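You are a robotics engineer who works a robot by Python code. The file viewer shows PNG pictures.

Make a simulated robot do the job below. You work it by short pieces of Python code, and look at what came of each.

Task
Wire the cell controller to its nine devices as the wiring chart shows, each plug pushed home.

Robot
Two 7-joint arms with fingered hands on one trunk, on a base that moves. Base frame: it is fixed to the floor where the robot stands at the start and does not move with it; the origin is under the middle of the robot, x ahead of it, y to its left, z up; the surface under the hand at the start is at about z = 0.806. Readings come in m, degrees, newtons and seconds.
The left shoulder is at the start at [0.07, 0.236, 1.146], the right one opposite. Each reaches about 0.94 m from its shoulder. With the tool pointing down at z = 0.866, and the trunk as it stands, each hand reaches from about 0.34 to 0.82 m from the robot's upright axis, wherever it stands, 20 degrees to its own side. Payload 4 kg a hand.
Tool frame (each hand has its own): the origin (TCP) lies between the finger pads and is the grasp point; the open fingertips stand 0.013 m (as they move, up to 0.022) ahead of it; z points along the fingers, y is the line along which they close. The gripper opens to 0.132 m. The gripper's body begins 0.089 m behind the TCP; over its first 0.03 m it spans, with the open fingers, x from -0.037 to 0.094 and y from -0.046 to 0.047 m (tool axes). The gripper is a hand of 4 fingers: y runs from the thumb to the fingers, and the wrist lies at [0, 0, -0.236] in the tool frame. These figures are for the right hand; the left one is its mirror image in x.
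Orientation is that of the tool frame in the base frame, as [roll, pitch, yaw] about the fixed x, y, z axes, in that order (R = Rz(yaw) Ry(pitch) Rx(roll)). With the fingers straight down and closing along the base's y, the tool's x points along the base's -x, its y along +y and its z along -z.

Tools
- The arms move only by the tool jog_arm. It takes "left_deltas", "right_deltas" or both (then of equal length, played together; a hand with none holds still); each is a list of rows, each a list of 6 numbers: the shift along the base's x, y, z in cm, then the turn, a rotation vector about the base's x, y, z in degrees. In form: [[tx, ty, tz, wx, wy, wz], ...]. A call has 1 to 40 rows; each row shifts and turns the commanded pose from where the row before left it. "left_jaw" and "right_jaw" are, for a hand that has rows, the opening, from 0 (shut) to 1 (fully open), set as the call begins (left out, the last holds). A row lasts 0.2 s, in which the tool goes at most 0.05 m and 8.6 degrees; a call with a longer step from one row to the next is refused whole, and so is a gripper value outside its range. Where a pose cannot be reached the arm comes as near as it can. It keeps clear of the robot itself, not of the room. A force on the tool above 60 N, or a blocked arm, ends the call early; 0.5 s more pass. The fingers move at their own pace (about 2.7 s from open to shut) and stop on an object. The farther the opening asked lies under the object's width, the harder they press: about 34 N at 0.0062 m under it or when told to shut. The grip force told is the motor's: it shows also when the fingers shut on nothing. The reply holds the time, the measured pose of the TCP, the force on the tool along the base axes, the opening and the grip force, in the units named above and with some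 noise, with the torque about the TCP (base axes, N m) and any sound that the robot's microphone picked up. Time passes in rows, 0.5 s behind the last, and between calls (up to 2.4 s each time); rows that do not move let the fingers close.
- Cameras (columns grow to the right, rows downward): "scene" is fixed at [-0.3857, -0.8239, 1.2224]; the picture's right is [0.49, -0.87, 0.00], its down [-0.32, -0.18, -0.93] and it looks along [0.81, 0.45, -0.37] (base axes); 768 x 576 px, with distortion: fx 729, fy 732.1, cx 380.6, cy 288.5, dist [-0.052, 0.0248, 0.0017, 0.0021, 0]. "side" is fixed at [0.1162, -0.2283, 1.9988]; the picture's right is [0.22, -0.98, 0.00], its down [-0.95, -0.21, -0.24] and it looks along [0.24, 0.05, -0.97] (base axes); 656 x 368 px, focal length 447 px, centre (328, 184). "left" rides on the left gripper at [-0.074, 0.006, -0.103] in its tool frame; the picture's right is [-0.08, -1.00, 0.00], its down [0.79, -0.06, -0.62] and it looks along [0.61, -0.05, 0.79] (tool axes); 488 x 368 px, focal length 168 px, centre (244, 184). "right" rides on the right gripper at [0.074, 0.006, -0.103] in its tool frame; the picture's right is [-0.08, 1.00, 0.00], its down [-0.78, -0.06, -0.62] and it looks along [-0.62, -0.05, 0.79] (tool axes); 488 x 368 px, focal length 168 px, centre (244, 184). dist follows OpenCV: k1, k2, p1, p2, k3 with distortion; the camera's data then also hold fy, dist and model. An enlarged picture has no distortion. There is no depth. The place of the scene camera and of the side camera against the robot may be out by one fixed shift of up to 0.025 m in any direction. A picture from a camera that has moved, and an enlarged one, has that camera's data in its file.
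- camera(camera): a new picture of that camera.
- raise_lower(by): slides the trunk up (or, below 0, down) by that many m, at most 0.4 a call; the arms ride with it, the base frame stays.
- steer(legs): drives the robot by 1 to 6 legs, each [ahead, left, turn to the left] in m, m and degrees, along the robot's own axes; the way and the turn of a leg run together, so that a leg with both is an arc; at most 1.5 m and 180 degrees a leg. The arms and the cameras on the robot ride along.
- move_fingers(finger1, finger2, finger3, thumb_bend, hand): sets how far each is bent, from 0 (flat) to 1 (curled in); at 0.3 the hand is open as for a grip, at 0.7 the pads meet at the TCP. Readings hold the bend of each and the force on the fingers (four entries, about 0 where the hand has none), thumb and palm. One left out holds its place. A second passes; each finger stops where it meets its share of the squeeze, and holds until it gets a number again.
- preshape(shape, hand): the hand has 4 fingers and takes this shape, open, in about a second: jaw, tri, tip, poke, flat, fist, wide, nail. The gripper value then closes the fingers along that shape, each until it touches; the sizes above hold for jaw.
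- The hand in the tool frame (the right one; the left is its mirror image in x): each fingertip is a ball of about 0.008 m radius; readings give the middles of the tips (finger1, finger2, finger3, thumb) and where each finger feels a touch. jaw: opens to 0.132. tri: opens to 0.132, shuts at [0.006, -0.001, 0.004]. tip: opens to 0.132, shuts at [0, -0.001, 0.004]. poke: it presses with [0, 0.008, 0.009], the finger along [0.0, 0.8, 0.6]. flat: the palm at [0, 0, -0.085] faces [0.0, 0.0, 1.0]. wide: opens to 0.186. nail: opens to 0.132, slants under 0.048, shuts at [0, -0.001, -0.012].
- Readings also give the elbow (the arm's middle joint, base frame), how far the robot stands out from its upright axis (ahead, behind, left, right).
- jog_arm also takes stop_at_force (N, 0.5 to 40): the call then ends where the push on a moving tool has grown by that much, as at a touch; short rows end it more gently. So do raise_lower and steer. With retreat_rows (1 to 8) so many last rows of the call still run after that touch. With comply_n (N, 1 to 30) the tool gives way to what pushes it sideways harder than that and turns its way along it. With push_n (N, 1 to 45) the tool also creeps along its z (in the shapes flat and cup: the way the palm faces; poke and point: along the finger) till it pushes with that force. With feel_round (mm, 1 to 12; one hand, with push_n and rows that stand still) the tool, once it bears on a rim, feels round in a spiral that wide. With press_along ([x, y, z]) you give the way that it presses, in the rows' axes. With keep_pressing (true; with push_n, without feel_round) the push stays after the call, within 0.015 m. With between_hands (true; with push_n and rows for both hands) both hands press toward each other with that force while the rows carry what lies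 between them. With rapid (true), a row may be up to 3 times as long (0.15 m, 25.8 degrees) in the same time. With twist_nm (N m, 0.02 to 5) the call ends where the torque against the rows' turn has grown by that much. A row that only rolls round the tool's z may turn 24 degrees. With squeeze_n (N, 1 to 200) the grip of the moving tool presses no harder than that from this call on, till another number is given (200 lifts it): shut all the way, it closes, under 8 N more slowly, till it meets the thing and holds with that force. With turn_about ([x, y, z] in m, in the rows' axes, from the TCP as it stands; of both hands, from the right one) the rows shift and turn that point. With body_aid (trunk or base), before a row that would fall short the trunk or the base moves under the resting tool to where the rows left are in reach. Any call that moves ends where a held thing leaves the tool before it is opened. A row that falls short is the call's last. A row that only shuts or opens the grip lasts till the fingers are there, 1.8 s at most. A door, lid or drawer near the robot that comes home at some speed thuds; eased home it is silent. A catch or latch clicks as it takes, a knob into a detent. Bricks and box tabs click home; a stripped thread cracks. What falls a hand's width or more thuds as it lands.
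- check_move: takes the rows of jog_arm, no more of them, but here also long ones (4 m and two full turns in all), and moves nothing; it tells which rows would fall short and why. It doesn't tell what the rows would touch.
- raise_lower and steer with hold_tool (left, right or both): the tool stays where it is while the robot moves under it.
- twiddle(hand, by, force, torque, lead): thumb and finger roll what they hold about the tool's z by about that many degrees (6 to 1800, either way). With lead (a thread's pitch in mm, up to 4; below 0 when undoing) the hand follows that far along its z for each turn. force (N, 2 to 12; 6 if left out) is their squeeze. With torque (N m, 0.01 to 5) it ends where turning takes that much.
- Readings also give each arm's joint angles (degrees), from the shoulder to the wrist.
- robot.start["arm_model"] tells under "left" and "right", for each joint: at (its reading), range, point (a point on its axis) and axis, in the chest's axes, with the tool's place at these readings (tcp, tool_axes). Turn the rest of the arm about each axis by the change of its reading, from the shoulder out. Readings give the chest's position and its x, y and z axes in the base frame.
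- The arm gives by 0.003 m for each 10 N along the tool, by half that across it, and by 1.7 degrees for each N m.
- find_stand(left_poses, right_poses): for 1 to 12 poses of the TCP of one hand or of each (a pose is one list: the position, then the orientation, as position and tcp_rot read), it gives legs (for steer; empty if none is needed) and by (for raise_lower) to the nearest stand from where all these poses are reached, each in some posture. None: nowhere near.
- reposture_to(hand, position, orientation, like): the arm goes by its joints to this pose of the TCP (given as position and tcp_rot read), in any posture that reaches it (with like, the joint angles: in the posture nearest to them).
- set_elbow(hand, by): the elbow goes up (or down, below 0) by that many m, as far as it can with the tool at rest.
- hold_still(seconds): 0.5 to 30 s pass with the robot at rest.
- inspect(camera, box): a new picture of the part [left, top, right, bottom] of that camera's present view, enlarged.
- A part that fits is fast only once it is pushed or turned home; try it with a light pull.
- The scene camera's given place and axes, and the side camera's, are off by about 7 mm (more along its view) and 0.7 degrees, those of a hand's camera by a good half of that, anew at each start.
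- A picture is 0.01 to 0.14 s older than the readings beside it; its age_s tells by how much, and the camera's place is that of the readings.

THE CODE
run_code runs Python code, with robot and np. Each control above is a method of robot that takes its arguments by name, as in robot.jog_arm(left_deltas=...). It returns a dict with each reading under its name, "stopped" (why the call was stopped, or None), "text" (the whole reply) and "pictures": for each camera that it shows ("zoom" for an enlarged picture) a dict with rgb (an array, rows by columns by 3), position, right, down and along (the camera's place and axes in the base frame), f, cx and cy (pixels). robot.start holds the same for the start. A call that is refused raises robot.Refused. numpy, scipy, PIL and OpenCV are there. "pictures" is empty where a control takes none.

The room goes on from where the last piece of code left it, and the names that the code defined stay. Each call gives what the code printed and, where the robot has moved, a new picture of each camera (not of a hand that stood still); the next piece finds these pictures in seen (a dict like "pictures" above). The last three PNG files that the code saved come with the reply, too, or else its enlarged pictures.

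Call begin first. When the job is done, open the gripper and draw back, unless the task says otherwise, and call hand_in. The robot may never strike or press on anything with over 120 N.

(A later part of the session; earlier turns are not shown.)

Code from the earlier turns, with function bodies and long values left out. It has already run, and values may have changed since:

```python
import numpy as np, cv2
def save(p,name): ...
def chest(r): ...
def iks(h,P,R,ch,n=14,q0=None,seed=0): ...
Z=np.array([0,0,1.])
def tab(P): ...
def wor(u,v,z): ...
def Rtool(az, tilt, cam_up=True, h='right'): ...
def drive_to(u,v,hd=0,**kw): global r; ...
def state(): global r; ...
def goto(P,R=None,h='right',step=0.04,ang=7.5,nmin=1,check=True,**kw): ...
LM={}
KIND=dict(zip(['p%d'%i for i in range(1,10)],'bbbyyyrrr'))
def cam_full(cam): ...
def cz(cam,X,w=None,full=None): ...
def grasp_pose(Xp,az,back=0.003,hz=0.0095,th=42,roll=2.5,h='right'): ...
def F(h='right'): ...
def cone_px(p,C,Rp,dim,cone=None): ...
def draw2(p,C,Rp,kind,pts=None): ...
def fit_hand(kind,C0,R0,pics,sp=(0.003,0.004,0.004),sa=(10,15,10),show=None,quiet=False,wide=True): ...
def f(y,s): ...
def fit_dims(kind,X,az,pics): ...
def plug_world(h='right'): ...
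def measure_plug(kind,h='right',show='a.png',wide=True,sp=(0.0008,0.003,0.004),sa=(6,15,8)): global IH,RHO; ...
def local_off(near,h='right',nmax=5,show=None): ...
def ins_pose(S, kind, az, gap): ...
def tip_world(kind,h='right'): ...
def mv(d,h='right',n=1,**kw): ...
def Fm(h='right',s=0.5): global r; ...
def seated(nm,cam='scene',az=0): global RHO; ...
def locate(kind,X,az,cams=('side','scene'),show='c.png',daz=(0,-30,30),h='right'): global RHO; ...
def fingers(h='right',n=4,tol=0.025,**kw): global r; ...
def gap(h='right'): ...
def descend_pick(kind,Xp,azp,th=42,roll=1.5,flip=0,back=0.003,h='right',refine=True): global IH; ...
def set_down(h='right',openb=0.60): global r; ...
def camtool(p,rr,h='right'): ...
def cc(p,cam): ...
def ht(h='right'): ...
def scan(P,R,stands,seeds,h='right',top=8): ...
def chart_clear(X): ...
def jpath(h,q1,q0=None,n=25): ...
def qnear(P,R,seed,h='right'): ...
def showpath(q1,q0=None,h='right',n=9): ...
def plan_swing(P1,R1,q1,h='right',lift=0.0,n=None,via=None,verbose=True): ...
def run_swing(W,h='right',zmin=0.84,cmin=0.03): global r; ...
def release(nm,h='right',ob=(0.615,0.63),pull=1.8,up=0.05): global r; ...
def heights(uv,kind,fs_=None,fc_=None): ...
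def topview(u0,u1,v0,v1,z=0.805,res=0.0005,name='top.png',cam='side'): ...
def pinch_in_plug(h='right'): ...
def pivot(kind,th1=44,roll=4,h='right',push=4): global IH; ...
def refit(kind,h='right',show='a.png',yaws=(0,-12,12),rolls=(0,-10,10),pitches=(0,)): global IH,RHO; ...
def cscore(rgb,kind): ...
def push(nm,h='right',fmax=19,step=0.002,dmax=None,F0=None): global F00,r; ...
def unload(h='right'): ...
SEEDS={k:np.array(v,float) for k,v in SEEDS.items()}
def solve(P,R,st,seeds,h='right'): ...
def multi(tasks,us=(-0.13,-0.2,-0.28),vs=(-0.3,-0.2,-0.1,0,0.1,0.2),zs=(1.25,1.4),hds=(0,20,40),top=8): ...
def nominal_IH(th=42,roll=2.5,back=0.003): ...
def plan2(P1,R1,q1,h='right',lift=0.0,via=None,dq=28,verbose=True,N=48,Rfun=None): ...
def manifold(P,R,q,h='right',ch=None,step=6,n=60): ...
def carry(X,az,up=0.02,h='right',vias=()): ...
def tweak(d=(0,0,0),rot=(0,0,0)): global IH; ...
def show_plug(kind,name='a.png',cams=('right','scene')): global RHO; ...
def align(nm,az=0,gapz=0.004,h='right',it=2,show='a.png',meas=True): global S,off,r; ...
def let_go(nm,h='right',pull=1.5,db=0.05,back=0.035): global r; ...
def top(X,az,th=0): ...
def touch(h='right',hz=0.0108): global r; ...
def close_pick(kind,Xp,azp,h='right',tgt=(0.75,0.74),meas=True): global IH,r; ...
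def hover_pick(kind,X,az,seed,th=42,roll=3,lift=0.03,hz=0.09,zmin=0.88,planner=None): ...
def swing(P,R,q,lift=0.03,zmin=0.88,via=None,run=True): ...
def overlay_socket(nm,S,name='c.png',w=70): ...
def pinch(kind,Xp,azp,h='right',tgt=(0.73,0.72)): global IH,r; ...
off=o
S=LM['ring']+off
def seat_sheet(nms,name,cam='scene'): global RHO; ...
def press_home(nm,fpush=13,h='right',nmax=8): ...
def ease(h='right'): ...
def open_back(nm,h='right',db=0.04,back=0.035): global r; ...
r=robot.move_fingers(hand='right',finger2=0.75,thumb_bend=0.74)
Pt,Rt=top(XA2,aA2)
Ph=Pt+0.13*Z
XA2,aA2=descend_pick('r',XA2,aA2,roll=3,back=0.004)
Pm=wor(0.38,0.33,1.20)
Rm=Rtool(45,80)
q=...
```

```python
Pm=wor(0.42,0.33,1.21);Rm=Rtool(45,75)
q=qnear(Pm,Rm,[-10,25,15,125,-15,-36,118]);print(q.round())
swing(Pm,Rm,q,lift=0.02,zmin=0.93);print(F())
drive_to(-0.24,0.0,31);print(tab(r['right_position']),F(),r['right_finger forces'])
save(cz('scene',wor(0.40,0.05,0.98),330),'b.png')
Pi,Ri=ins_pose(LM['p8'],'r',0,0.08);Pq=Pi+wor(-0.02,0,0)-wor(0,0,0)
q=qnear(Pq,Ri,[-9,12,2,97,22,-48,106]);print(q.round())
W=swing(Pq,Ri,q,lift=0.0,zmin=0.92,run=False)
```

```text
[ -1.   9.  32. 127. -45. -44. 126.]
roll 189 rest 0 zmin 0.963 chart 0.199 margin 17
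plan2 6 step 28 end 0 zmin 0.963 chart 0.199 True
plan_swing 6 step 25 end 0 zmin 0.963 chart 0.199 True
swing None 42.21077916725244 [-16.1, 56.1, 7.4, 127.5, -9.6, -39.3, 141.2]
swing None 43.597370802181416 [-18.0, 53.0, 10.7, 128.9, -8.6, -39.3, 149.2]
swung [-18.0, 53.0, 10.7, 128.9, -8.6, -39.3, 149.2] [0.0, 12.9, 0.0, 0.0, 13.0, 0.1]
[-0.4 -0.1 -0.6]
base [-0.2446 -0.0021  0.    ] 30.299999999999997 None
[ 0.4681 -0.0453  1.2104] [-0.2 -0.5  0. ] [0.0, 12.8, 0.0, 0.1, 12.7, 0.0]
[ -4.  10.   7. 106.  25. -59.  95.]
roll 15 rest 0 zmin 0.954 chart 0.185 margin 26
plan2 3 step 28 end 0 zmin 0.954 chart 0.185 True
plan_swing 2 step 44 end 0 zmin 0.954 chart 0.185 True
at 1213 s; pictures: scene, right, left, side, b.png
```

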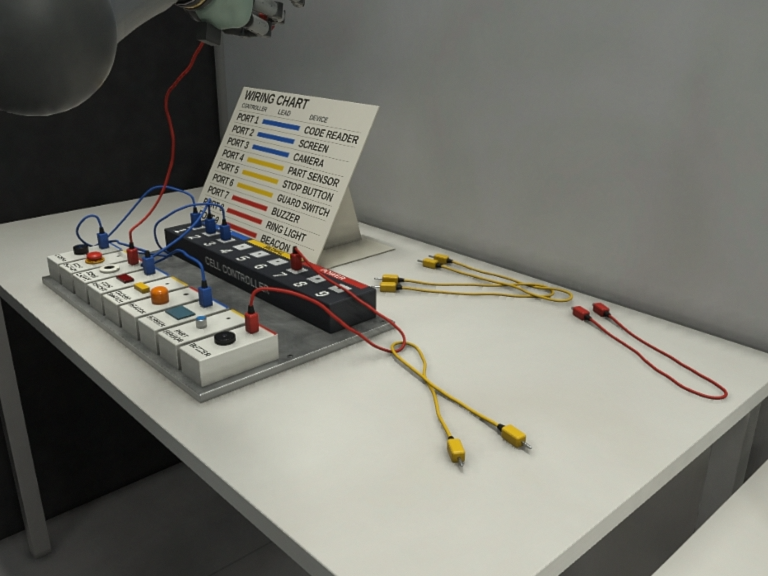

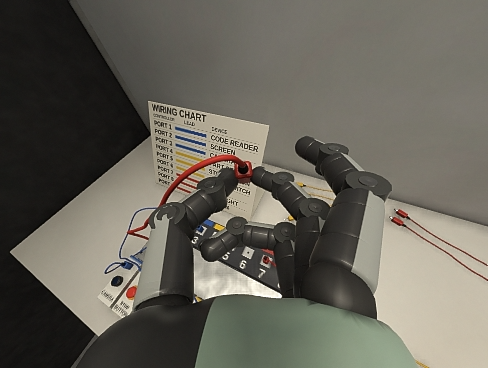

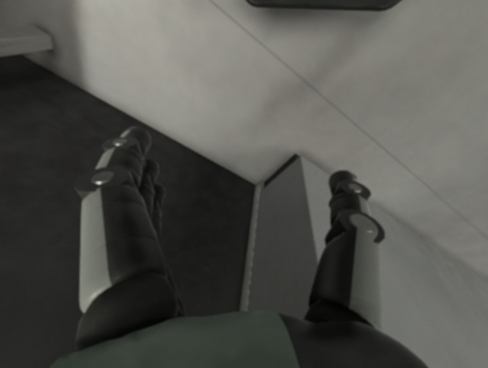

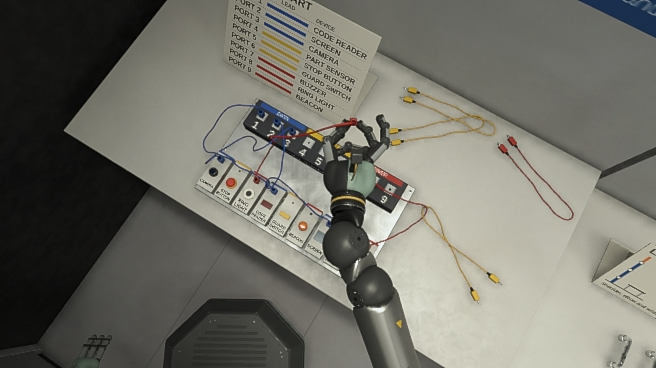

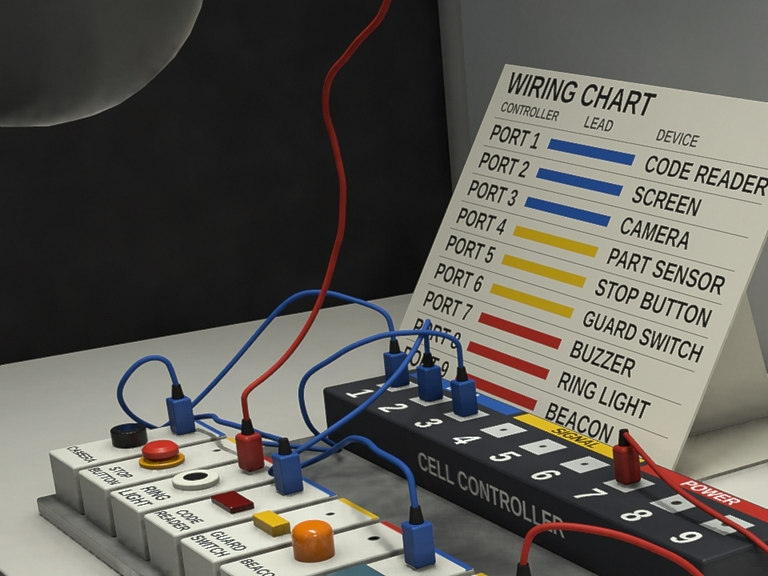

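```python
Pi,Ri=ins_pose(LM['p8'],'r',0,0.07);Pq=Pi+wor(-0.05,0,0)-wor(0,0,0)
q=qnear(Pq,Ri,[-9,12,2,97,22,-48,106]);print(q.round())
swing(Pq,Ri,q,lift=0.0,zmin=0.92)
measure_plug('r',wide=False,sp=(0.0003,0.003,0.004));print(pinch_in_plug())
save(cz('scene',LM['p8']+0.03*Z,160),'b.png')
p=cam_full('right');save(cv2.resize(p['rgb'],None,fx=2,fy=2),'c.png')
```

```text
[ -9.  10.   4. 109.  28. -58.  96.]
roll 15 rest 0 zmin 0.944 chart 0.205 margin 24
plan2 2 step 27 end 0 zmin 0.944 chart 0.205 True
plan_swing 2 step 43 end 0 zmin 0.944 chart 0.205 True
swung [-10.1, 11.4, 3.4, 110.0, 27.3, -57.9, 97.6] [0.1, 12.1, 0.0, 0.0, 12.1, 0.0]
fit 1 d [-0.1  0.2 -0.2] rot [ 0.3 -1.4 -0.1] off [] rms 0.159
in hand [ 0.9  3.  10.4] phi 48.3 axis [-0.023  0.004 -1.   ]
[-3.6 -2.   4.7]
at 1217 s; pictures: scene, right, side, a.png, b.png, c.png
```

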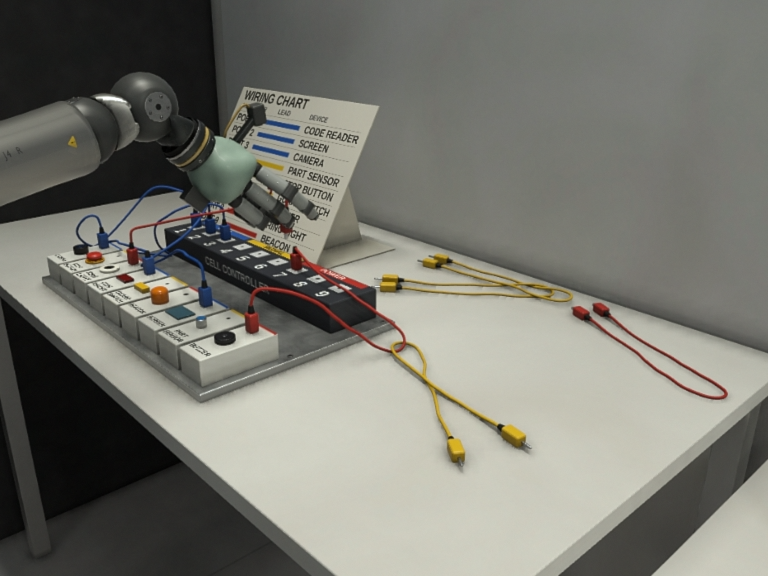

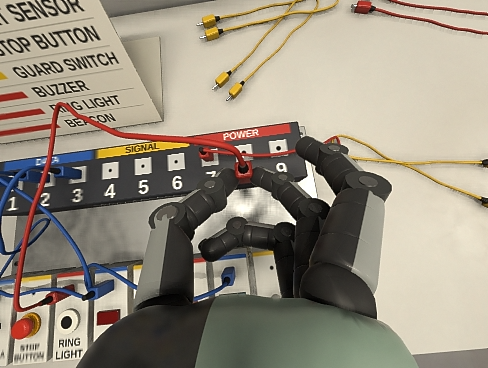

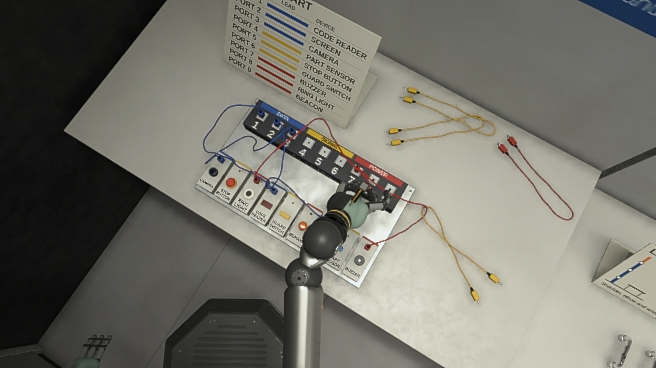

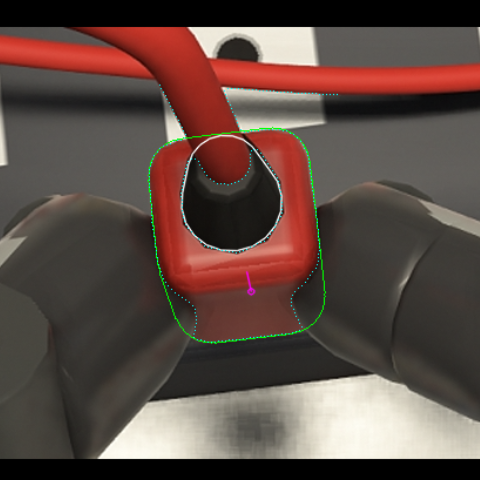

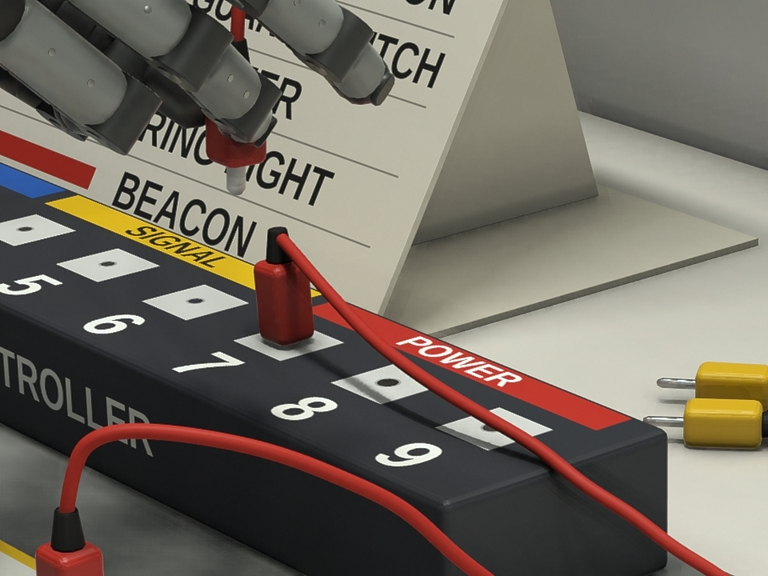

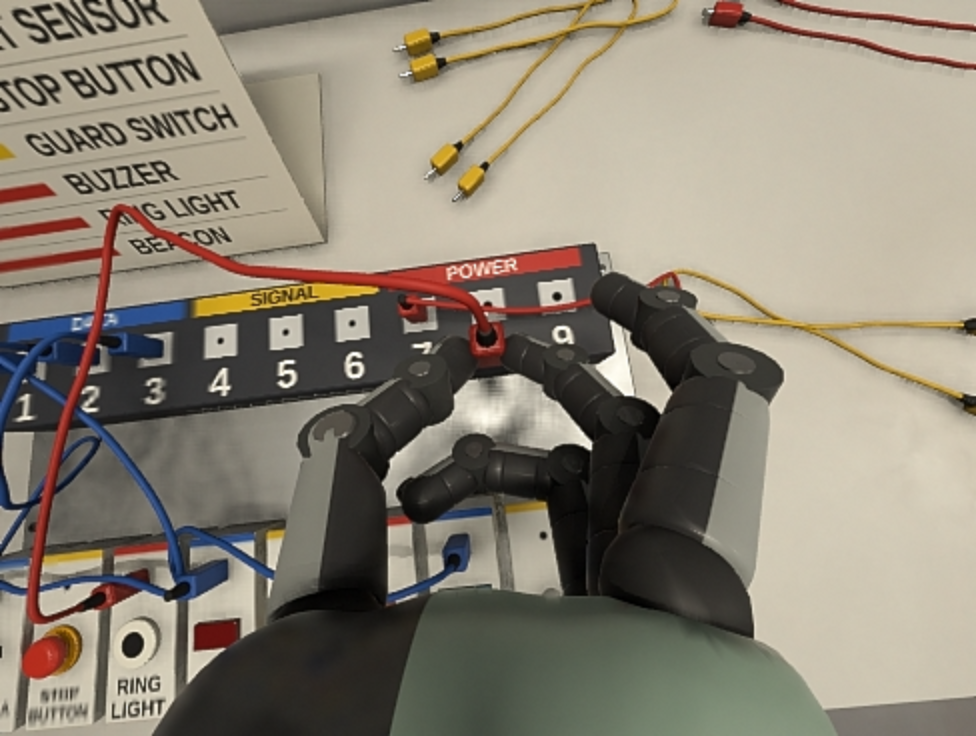

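```python
def at(nm,du,dv,gap_,az=0):
    return ins_pose(LM[nm]+wor(du,dv,0)-wor(0,0,0),KIND[nm],az,gap_)
P_,R_=at('p8',-0.025,-0.033,0.02);goto(P_,R_,step=0.015,stop_at_force=4);state()
o=local_off('p8');print(tab(tip_world('r')-LM['p8']-o)*1000)
dz=(tip_world('r')-LM['p8']-o)[2]-0.002
mv(-dz*Z,n=4,stop_at_force=3);print(F(),r['stopped'])
save(cz('scene',LM['p8']+0.01*Z,120),'a.png')
mv(wor(0.058,0,0)-wor(0,0,0),n=10,stop_at_force=3);print(F(),r['stopped'])
save(cz('scene',LM['p8']+0.01*Z,160),'b.png')
mv(wor(-0.036,0,0.003)-wor(0,0,0),n=6,stop_at_force=3);print(F(),r['stopped'])
save(cv2.resize(cz('right',LM['p8'],200)['rgb'],None,fx=1.6,fy=1.6),'c.png')
```

```text
offset [-0.3 -1.  -0.6] ['p9', 'p6', 'p5', 'p4', 'guard'] rms 0.08
[-22.9095 -32.8774  19.6627]
[0.4 0.3 0.1] None
[ 0.3 -0.3 -0.6] None
[-0.6  0.   0.1] None
at 1227 s; pictures: scene, right, side, a.png, b.png, c.png
```

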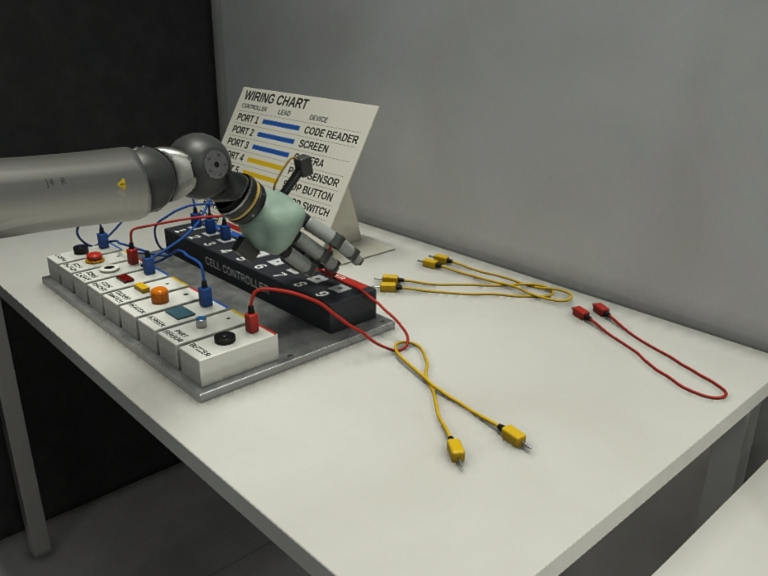

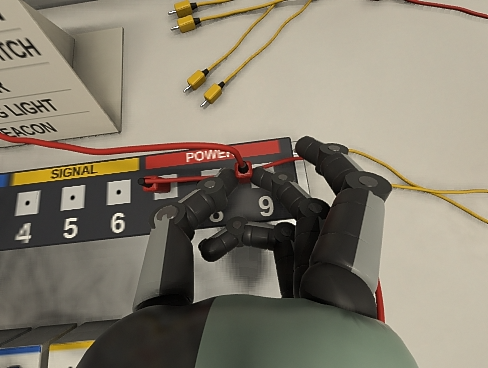

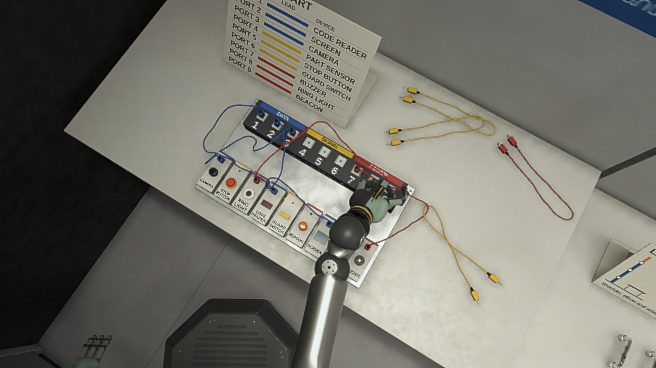

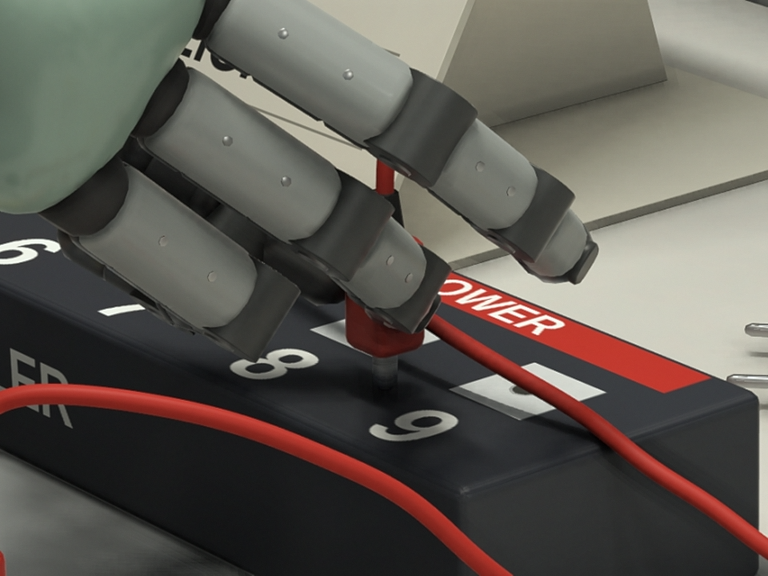

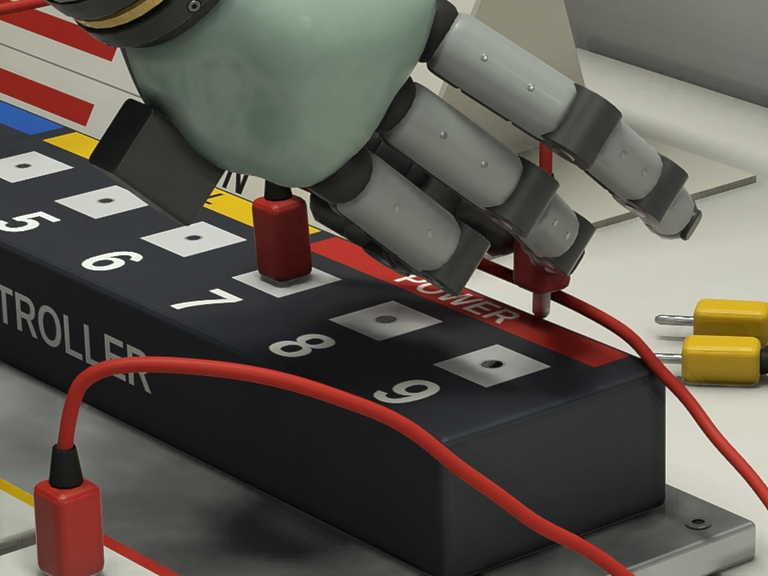

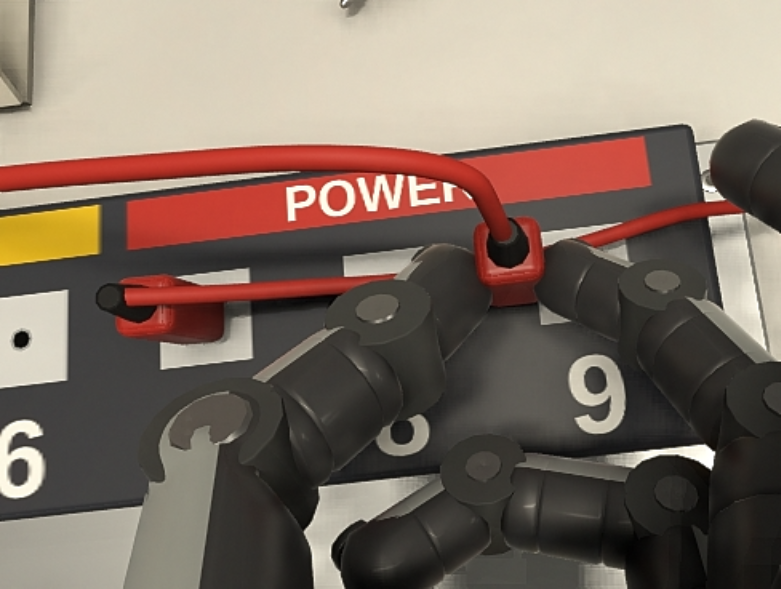

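```python
mv(wor(-0.02,0,0)-wor(0,0,0),n=4,stop_at_force=3)
P_,R_=at('p8',-0.022,-0.001,0.004);goto(P_,R_,step=0.01,stop_at_force=4);state()
measure_plug('r',wide=False,sp=(0.0002,0.003,0.004))
def rel_err(nm):
    global off,S
    state();o=local_off(nm)
    if o is not None: off=o
    S=LM[nm]+off;e=tip_world(KIND[nm])-S;print('  err',(tab(e)*1000).round(1));return e
e=rel_err('p8')
mv(np.array([0,0,0.0015-e[2]]),n=2,stop_at_force=3)
mv(np.array([-e[0],-e[1],0]),n=6,stop_at_force=3);print(F(),r['stopped'])
e=rel_err('p8')
save(cz('scene',LM['p8']+0.012*Z,70),'b.png');overlay_socket('p8',S,w=90)
```

```text
fit 1 d [-0.1 -0.  -0. ] rot [ 0.1 -0.2 -0.2] off [] rms 0.17
in hand [ 0.9  3.  10.4] phi 48.5 axis [-0.002 -0.003 -1.   ]
offset [ 1.2 -0.3  0. ] ['p6', 'p5', 'p4'] rms 0.04
  err [-21.1  -1.7   4.2]
[-0.3  0.4  0.5] None
offset [-0.3 -0.2 -0.3] ['p9', 'p6', 'p5', 'p4'] rms 0.03
  err [-0.1  0.9  3. ]
at 1234 s; pictures: scene, right, side, a.png, b.png, c.png
```

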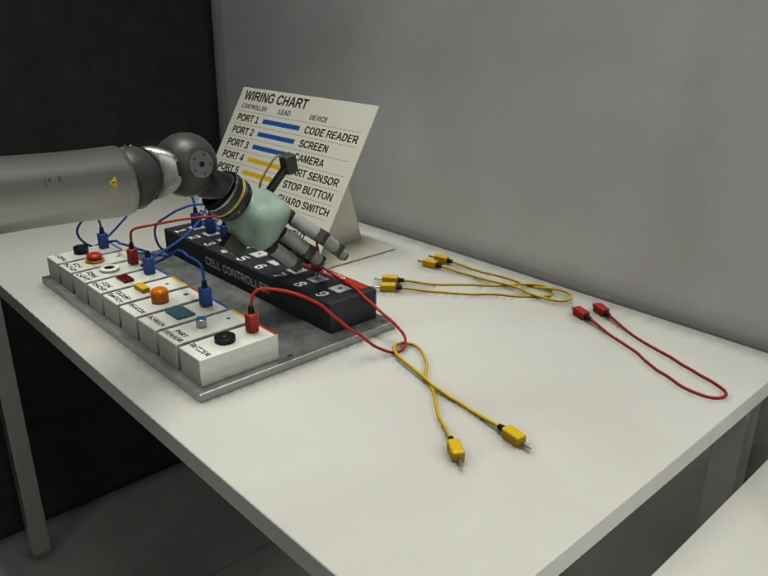

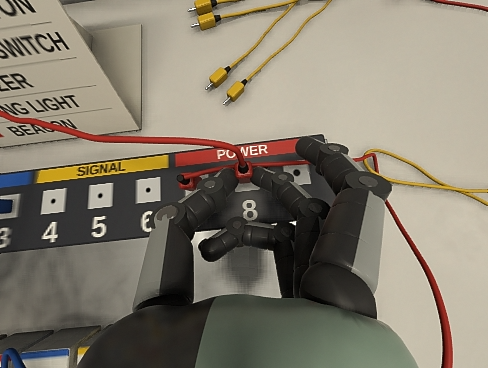

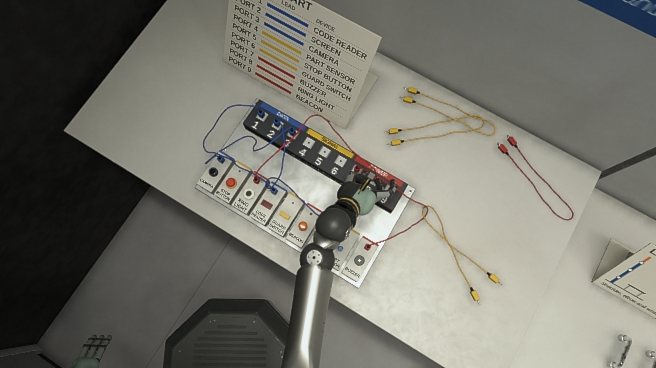

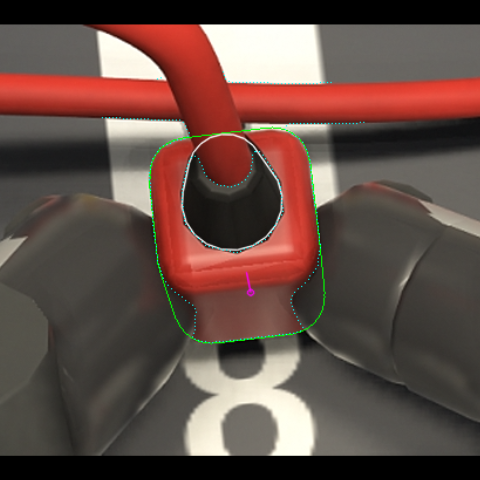

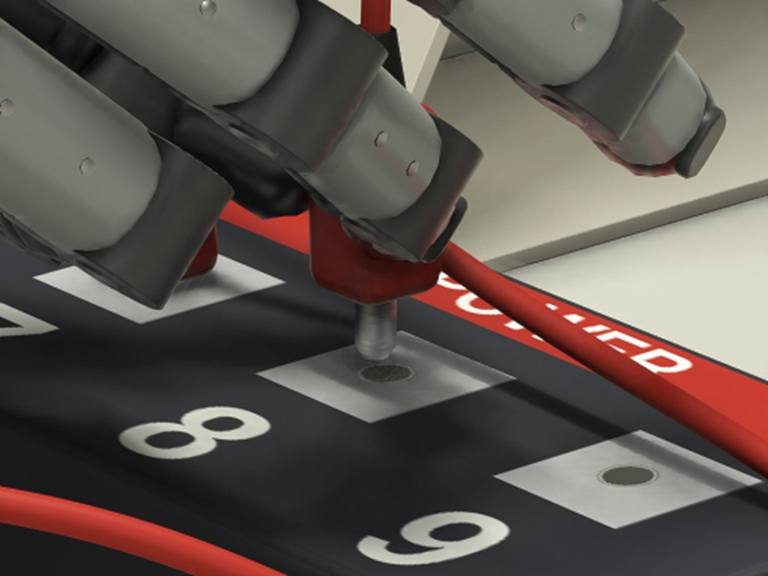

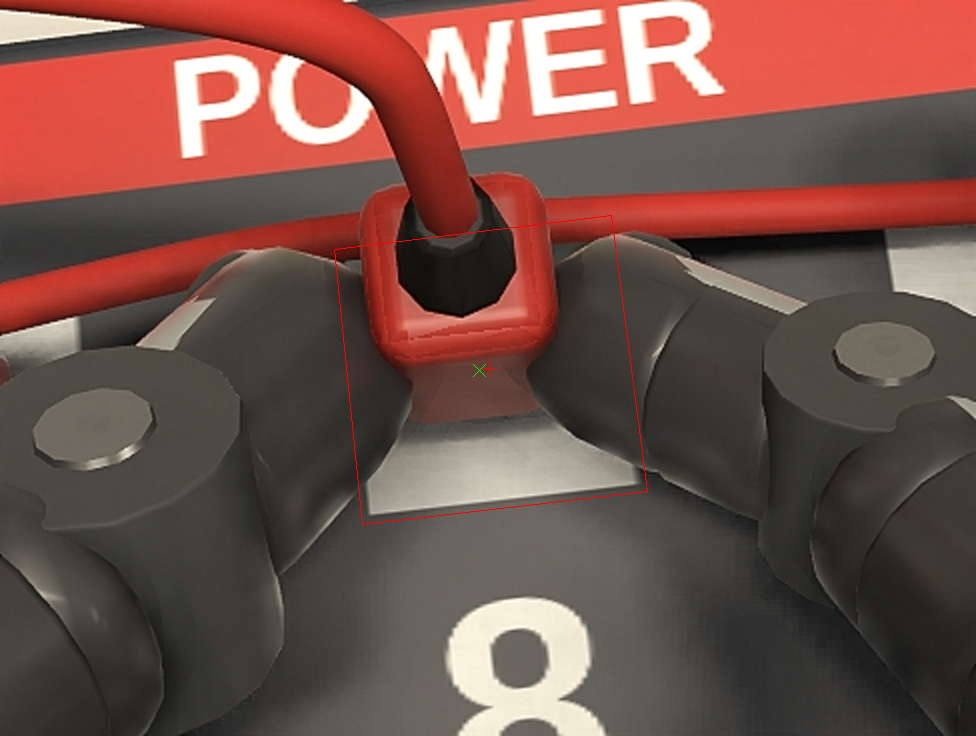

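```python
mv(wor(0.0009,-0.0009,0)-wor(0,0,0))
ok=push('p8',fmax=17)
if ok: press_home('p8',12.5)
save(cz('scene',LM['p8']+0.012*Z,70),'b.png')
```

```text
d 0.0 [-0.7  0.1  0.6] [0.1, 12.1, 0.0, 0.0, 12.4, 0.0] gap 9.1
  d 0.5 [-0.1 -0.1  2. ] [0.1, 12.4, 0.0, 0.0, 12.3, 0.0] gap 9.1
  d 1.1 [-1.1 -0.1  3.7] [0.0, 12.9, 0.0, 0.0, 12.8, 0.0] gap 9.1
  d 3.1 [-0.9  0.2  4.7] [0.1, 13.1, 0.1, 0.0, 13.2, 0.0] gap 9.1
  d 4.6 [-1.6 -0.1  7. ] [0.0, 13.7, 0.0, 0.0, 13.8, 0.0] gap 9.1
  d 5.5 [-2.   0.2  9.5] [0.0, 14.1, 0.0, 0.0, 14.6, 0.0] gap 9.1
  d 5.0 [-2.5 -0.5 10.7] [0.0, 14.8, 0.1, 0.1, 14.8, 0.1] gap 9.1
>> heard: snap
  d 10.0 [-2.7  0.1  8.6] [0.0, 14.7, 0.0, 0.0, 15.1, 0.0] gap 9.1
SNAP
  press [-2.4  0.2  8.5] z 18.4 [0.1, 14.7, 0.1, 0.1, 15.0, 0.1]
  press [-1.9  0.8 10.7] z 18.8 [0.0, 14.6, 0.0, 0.1, 15.6, 0.0]
  press [-2.1  0.7 12.4] z 18.6 [0.0, 14.8, 0.0, 0.0, 15.5, 0.0]
  press [-2.   0.3 13.9] z 18.4 [0.1, 15.2, 0.0, 0.1, 15.8, 0.0]
at 1247 s; pictures: scene, right, side, b.png
```

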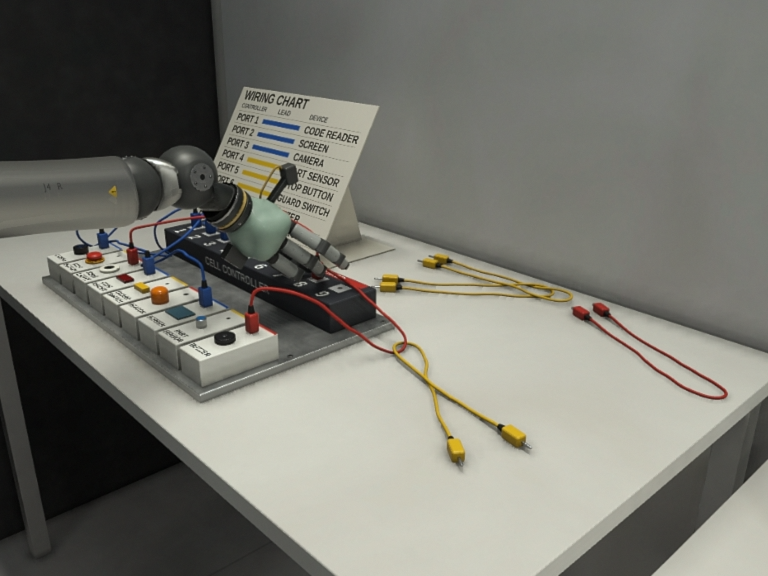

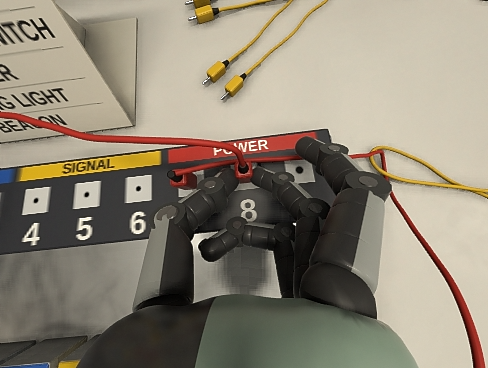

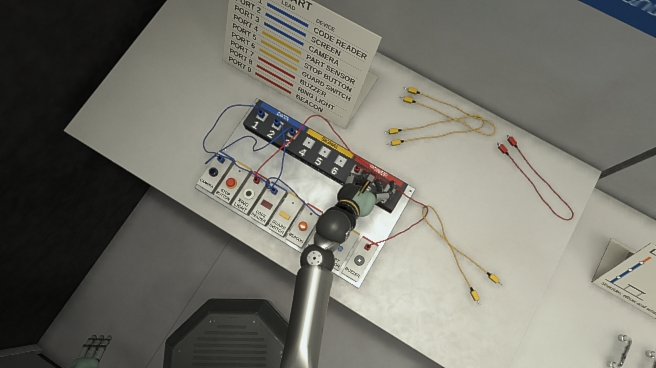

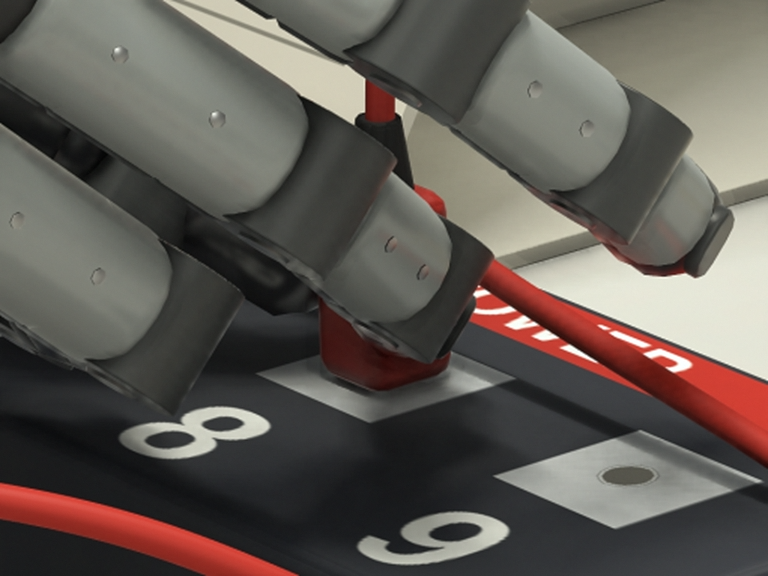

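```python
ease();open_back('p8',db=0.04)
mv(wor(-0.01,-0.01,0.05)-wor(0,0,0),n=4,stop_at_force=3);print(r['stopped'])
mv(0.06*Z,n=3)
seat_sheet(['p8','p7','ring','p3'],'a.png')
topview(0.18,0.88,-0.66,0.3,res=0.0008,name='b.png')
save(cz('scene',wor(0.47,-0.33,0.81),200),'c.png')
```

```text
eased [-1.4  0.5  2.5]
gap 0.0245 [0.0, 0.0, 0.0, 0.0, 0.0, 0.0] [0.45, 0.62, 1.0, 0.65]
[ 0.3  0.6 -0.3] None
None
at 1259 s; pictures: scene, right, side, a.png, b.png, c.png
```

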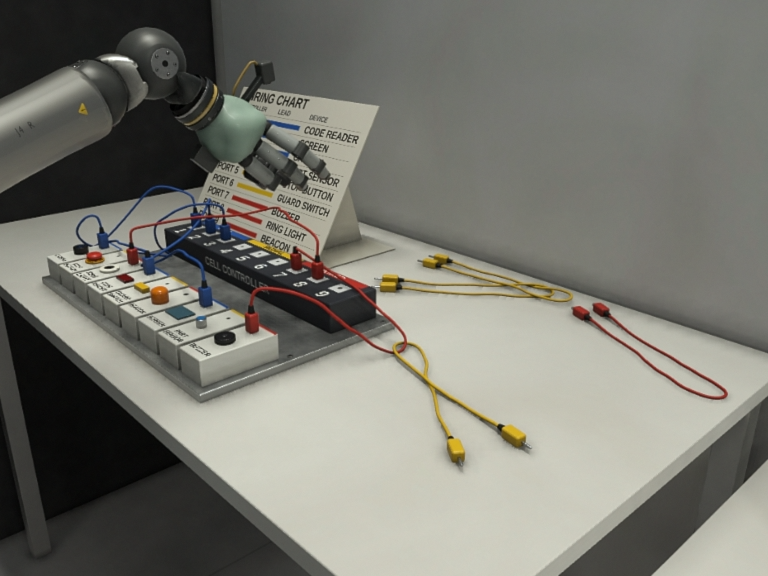

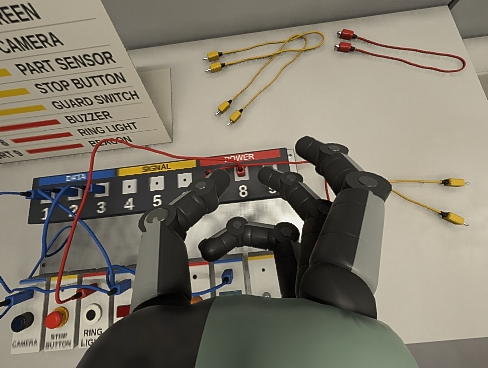

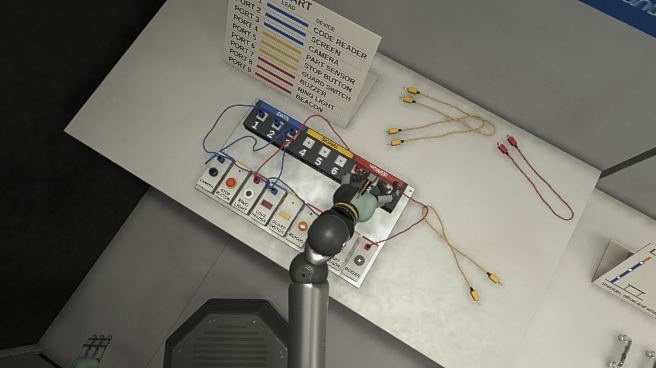

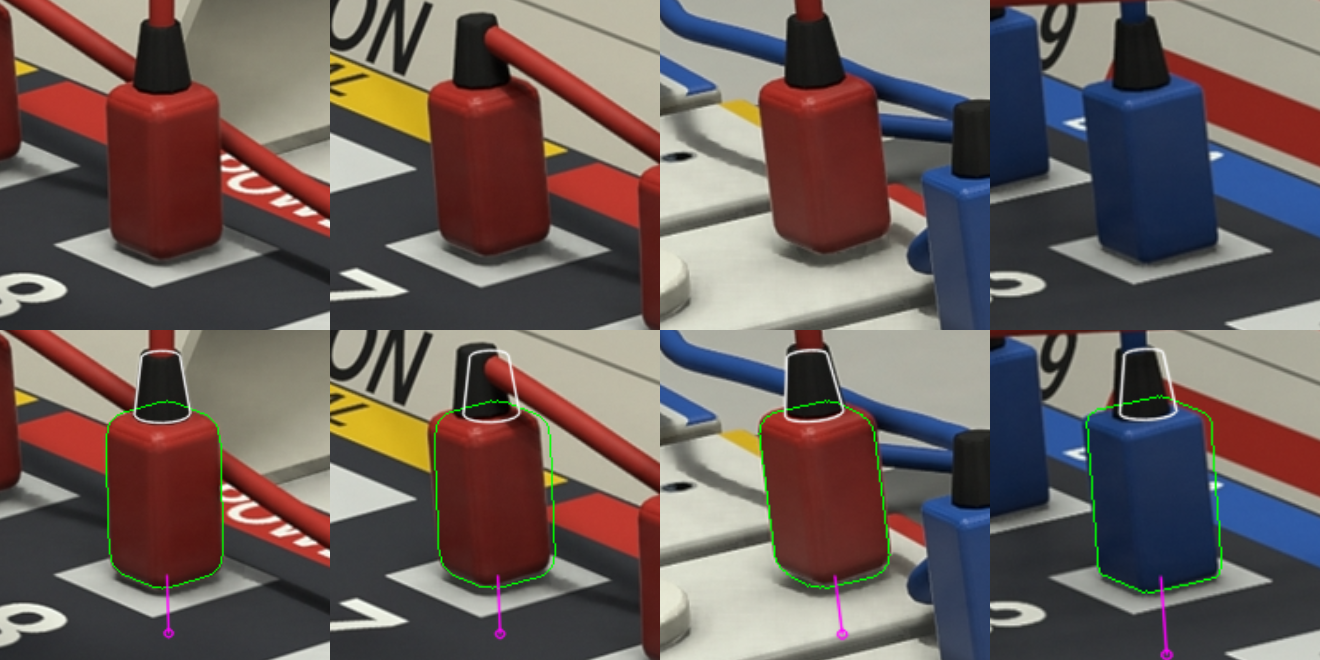

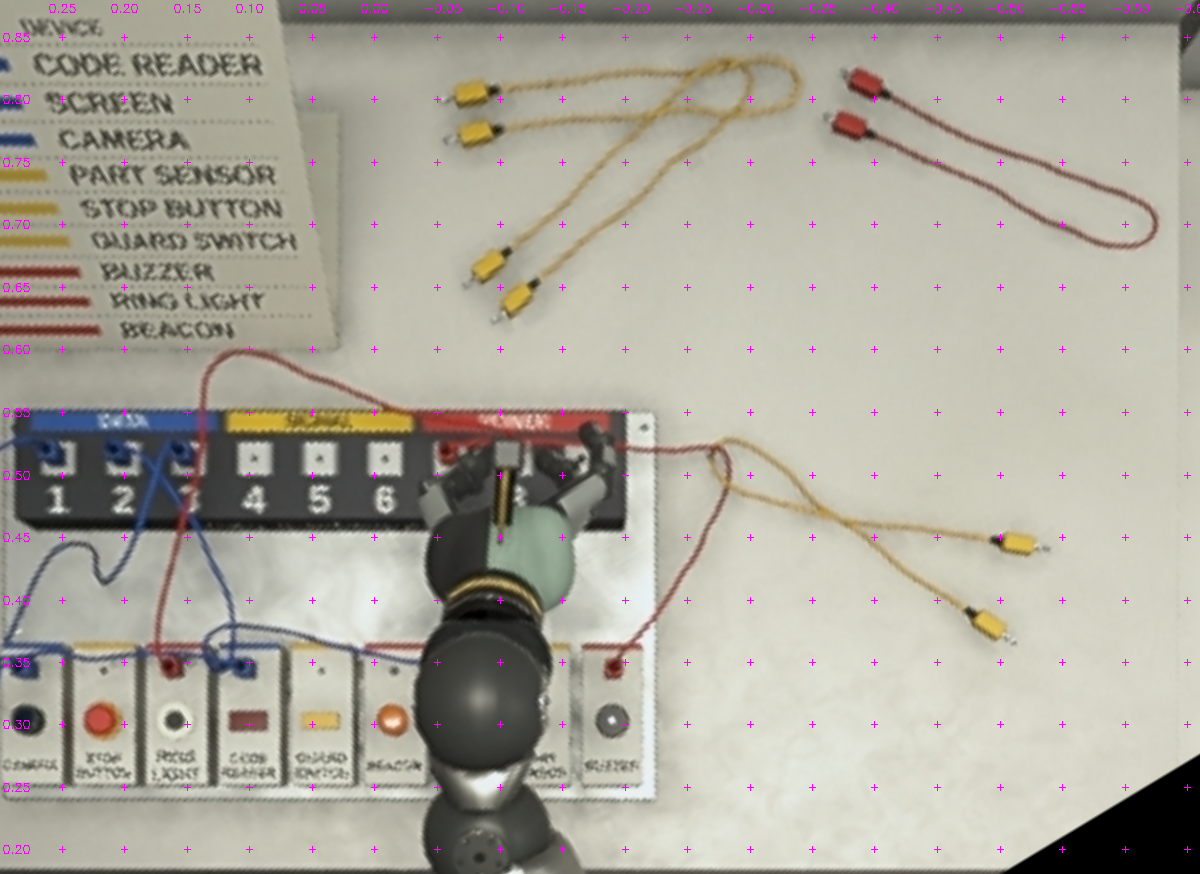

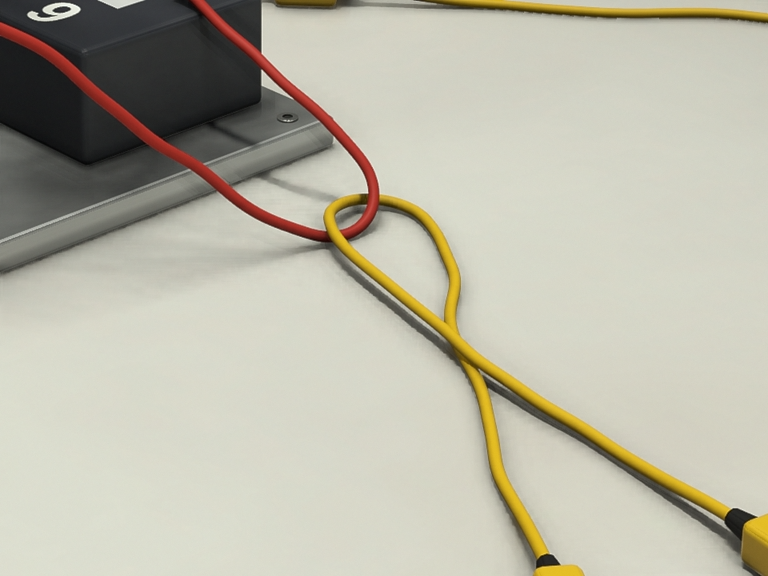

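```python
XY1,aY1=locate('y',wor(0.444,-0.515,0.808),-95,show='a.png')
XY2,aY2=locate('y',wor(0.38,-0.49,0.808),-122,show='b.png')
IH=nominal_IH(back=0.005)
sdm=[SEEDS['p-50'],np.array([30,60,-60,80,-30,-70,100.]),np.array([-10,30,-10,90,20,-80,30.])]
o=multi([grasp_pose(XY1,aY1)+(sdm,)],us=(-0.14,-0.22),vs=(-0.3,-0.2,-0.1,0,0.1),zs=(1.3,1.42),hds=(-30,-15,0,15),top=8)
print()
o=multi([(wor(0.40,-0.42,1.32),Rtool(10,85),[np.array([0,20,10,120,0,-30,110.])]),ins_pose(LM['part'],'y',0,0)+(['ins0d'],)],us=(-0.25,-0.33,-0.4),vs=(-0.3,-0.2,-0.1,0),zs=(1.42,),hds=(-15,0,15,30),top=6)
```

```text
plug y 2 [ 0.4438 -0.5134  0.8077] -101.1 rms 0.185
plug y 2 [ 0.3789 -0.4906  0.8081] -125.7 rms 0.183
37 (-0.14, 0, 1.42, 15) [23, 38, -24, 47, -30, -78, 59]
36 (-0.22, 0.1, 1.3, 15) [35, 41, -15, 38, -1, -79, 13]
33 (-0.14, 0.1, 1.3, 0) [42, 36, -31, 45, -37, -82, 49]
33 (-0.14, 0.1, 1.42, 15) [23, 36, -13, 35, 5, -68, 16]
31 (-0.14, -0.1, 1.42, 0) [38, 13, -43, 33, 8, -83, 28]
31 (-0.14, -0.1, 1.42, 15) [30, 32, -31, 45, -53, -83, 86]
28 (-0.14, 0, 1.3, -15) [56, 9, -49, 30, -29, -83, 48]
27 (-0.14, -0.2, 1.42, 0) [41, 4, -48, 29, 7, -87, 35]

31 (-0.4, 0, 1.42, 15) [21, 32, 42, 92, -53, -26, 126] [9, 9, -9, 80, 15, -43, 104]
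30 (-0.4, -0.1, 1.42, 30) [6, 28, 59, 110, -54, -32, 133] [3, 10, -7, 85, 29, -46, 105]
29 (-0.33, 0, 1.42, 0) [26, 23, 26, 98, -53, -29, 127] [10, 6, -28, 81, 20, -44, 104]
28 (-0.25, 0, 1.42, 0) [13, 28, 32, 113, -56, -26, 140] [0, 10, -33, 94, 28, -45, 101]
28 (-0.33, 0, 1.42, 15) [8, 32, 49, 106, -56, -24, 137] [-2, 11, -13, 92, 21, -45, 104]
27 (-0.33, -0.1, 1.42, 15) [12, 22, 40, 117, -52, -36, 134] [7, 7, -29, 85, 36, -46, 103]
at 1259 s; pictures: a.png, b.png
```

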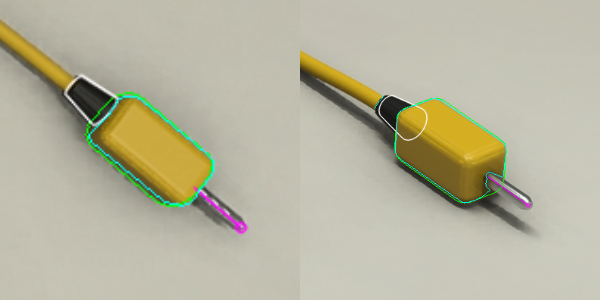

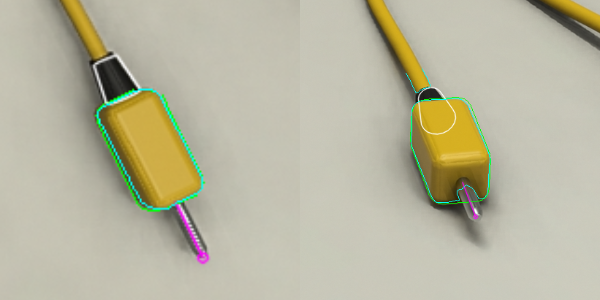

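```python
mv(0.03*Z,n=2)
drive_to(-0.15,0.0,13,hold_tool='right');print(r['right_joint angles'],tab(r['right_position']))
hover_pick('y',XY1,aY1,[23,40,-24,55,-30,-80,59],hz=0.11,lift=0.02,zmin=0.90)
fingers(finger1=0,finger3=1.0,finger2=0.62,thumb_bend=0.63)
XY1,aY1=locate('y',XY1,aY1,cams=('right','scene'),show='c.png',daz=(0,))
XY1,aY1=descend_pick('y',XY1,aY1,roll=3,back=0.005);print(r['right_joint angles'])
```

```text
base [-0.1481  0.0008  0.    ] 12.599999999999998 None
[4.3, 20.7, -34.4, 120.4, 69.4, -69.5, 72.8] [ 0.4511 -0.126   1.0403]
hover q [ 18.  37.  -6.  69. -35. -97.  50.] 18
roll -101 rest 0 zmin 0.912 chart 0.242 margin 15
plan2 4 step 27 end 0 zmin 0.912 chart 0.242 True
plan_swing 4 step 30 end 0 zmin 0.910 chart 0.243 True
swung [16.3, 37.3, -4.9, 70.7, -32.1, -97.8, 47.6] [0.0, 0.1, 0.0, 0.1, 0.0, 0.1]
plug y 2 [ 0.4443 -0.5138  0.8077] -100.4 rms 0.202
plug y 1 [ 0.4429 -0.5138  0.8078] -101.3 rms 0.188
hand cam shift [-1.4 -0.   0.1]
down [0.1 0.3 0.1] [0.0, 0.0, 0.1, 0.1, 0.0, 0.0] [0.8198 0.8188 0.8675 0.8167]
[23.0, 36.3, -24.4, 50.6, -21.7, -80.7, 49.9]
at 1277 s; pictures: scene, right, left, side, c.png, a.png
```

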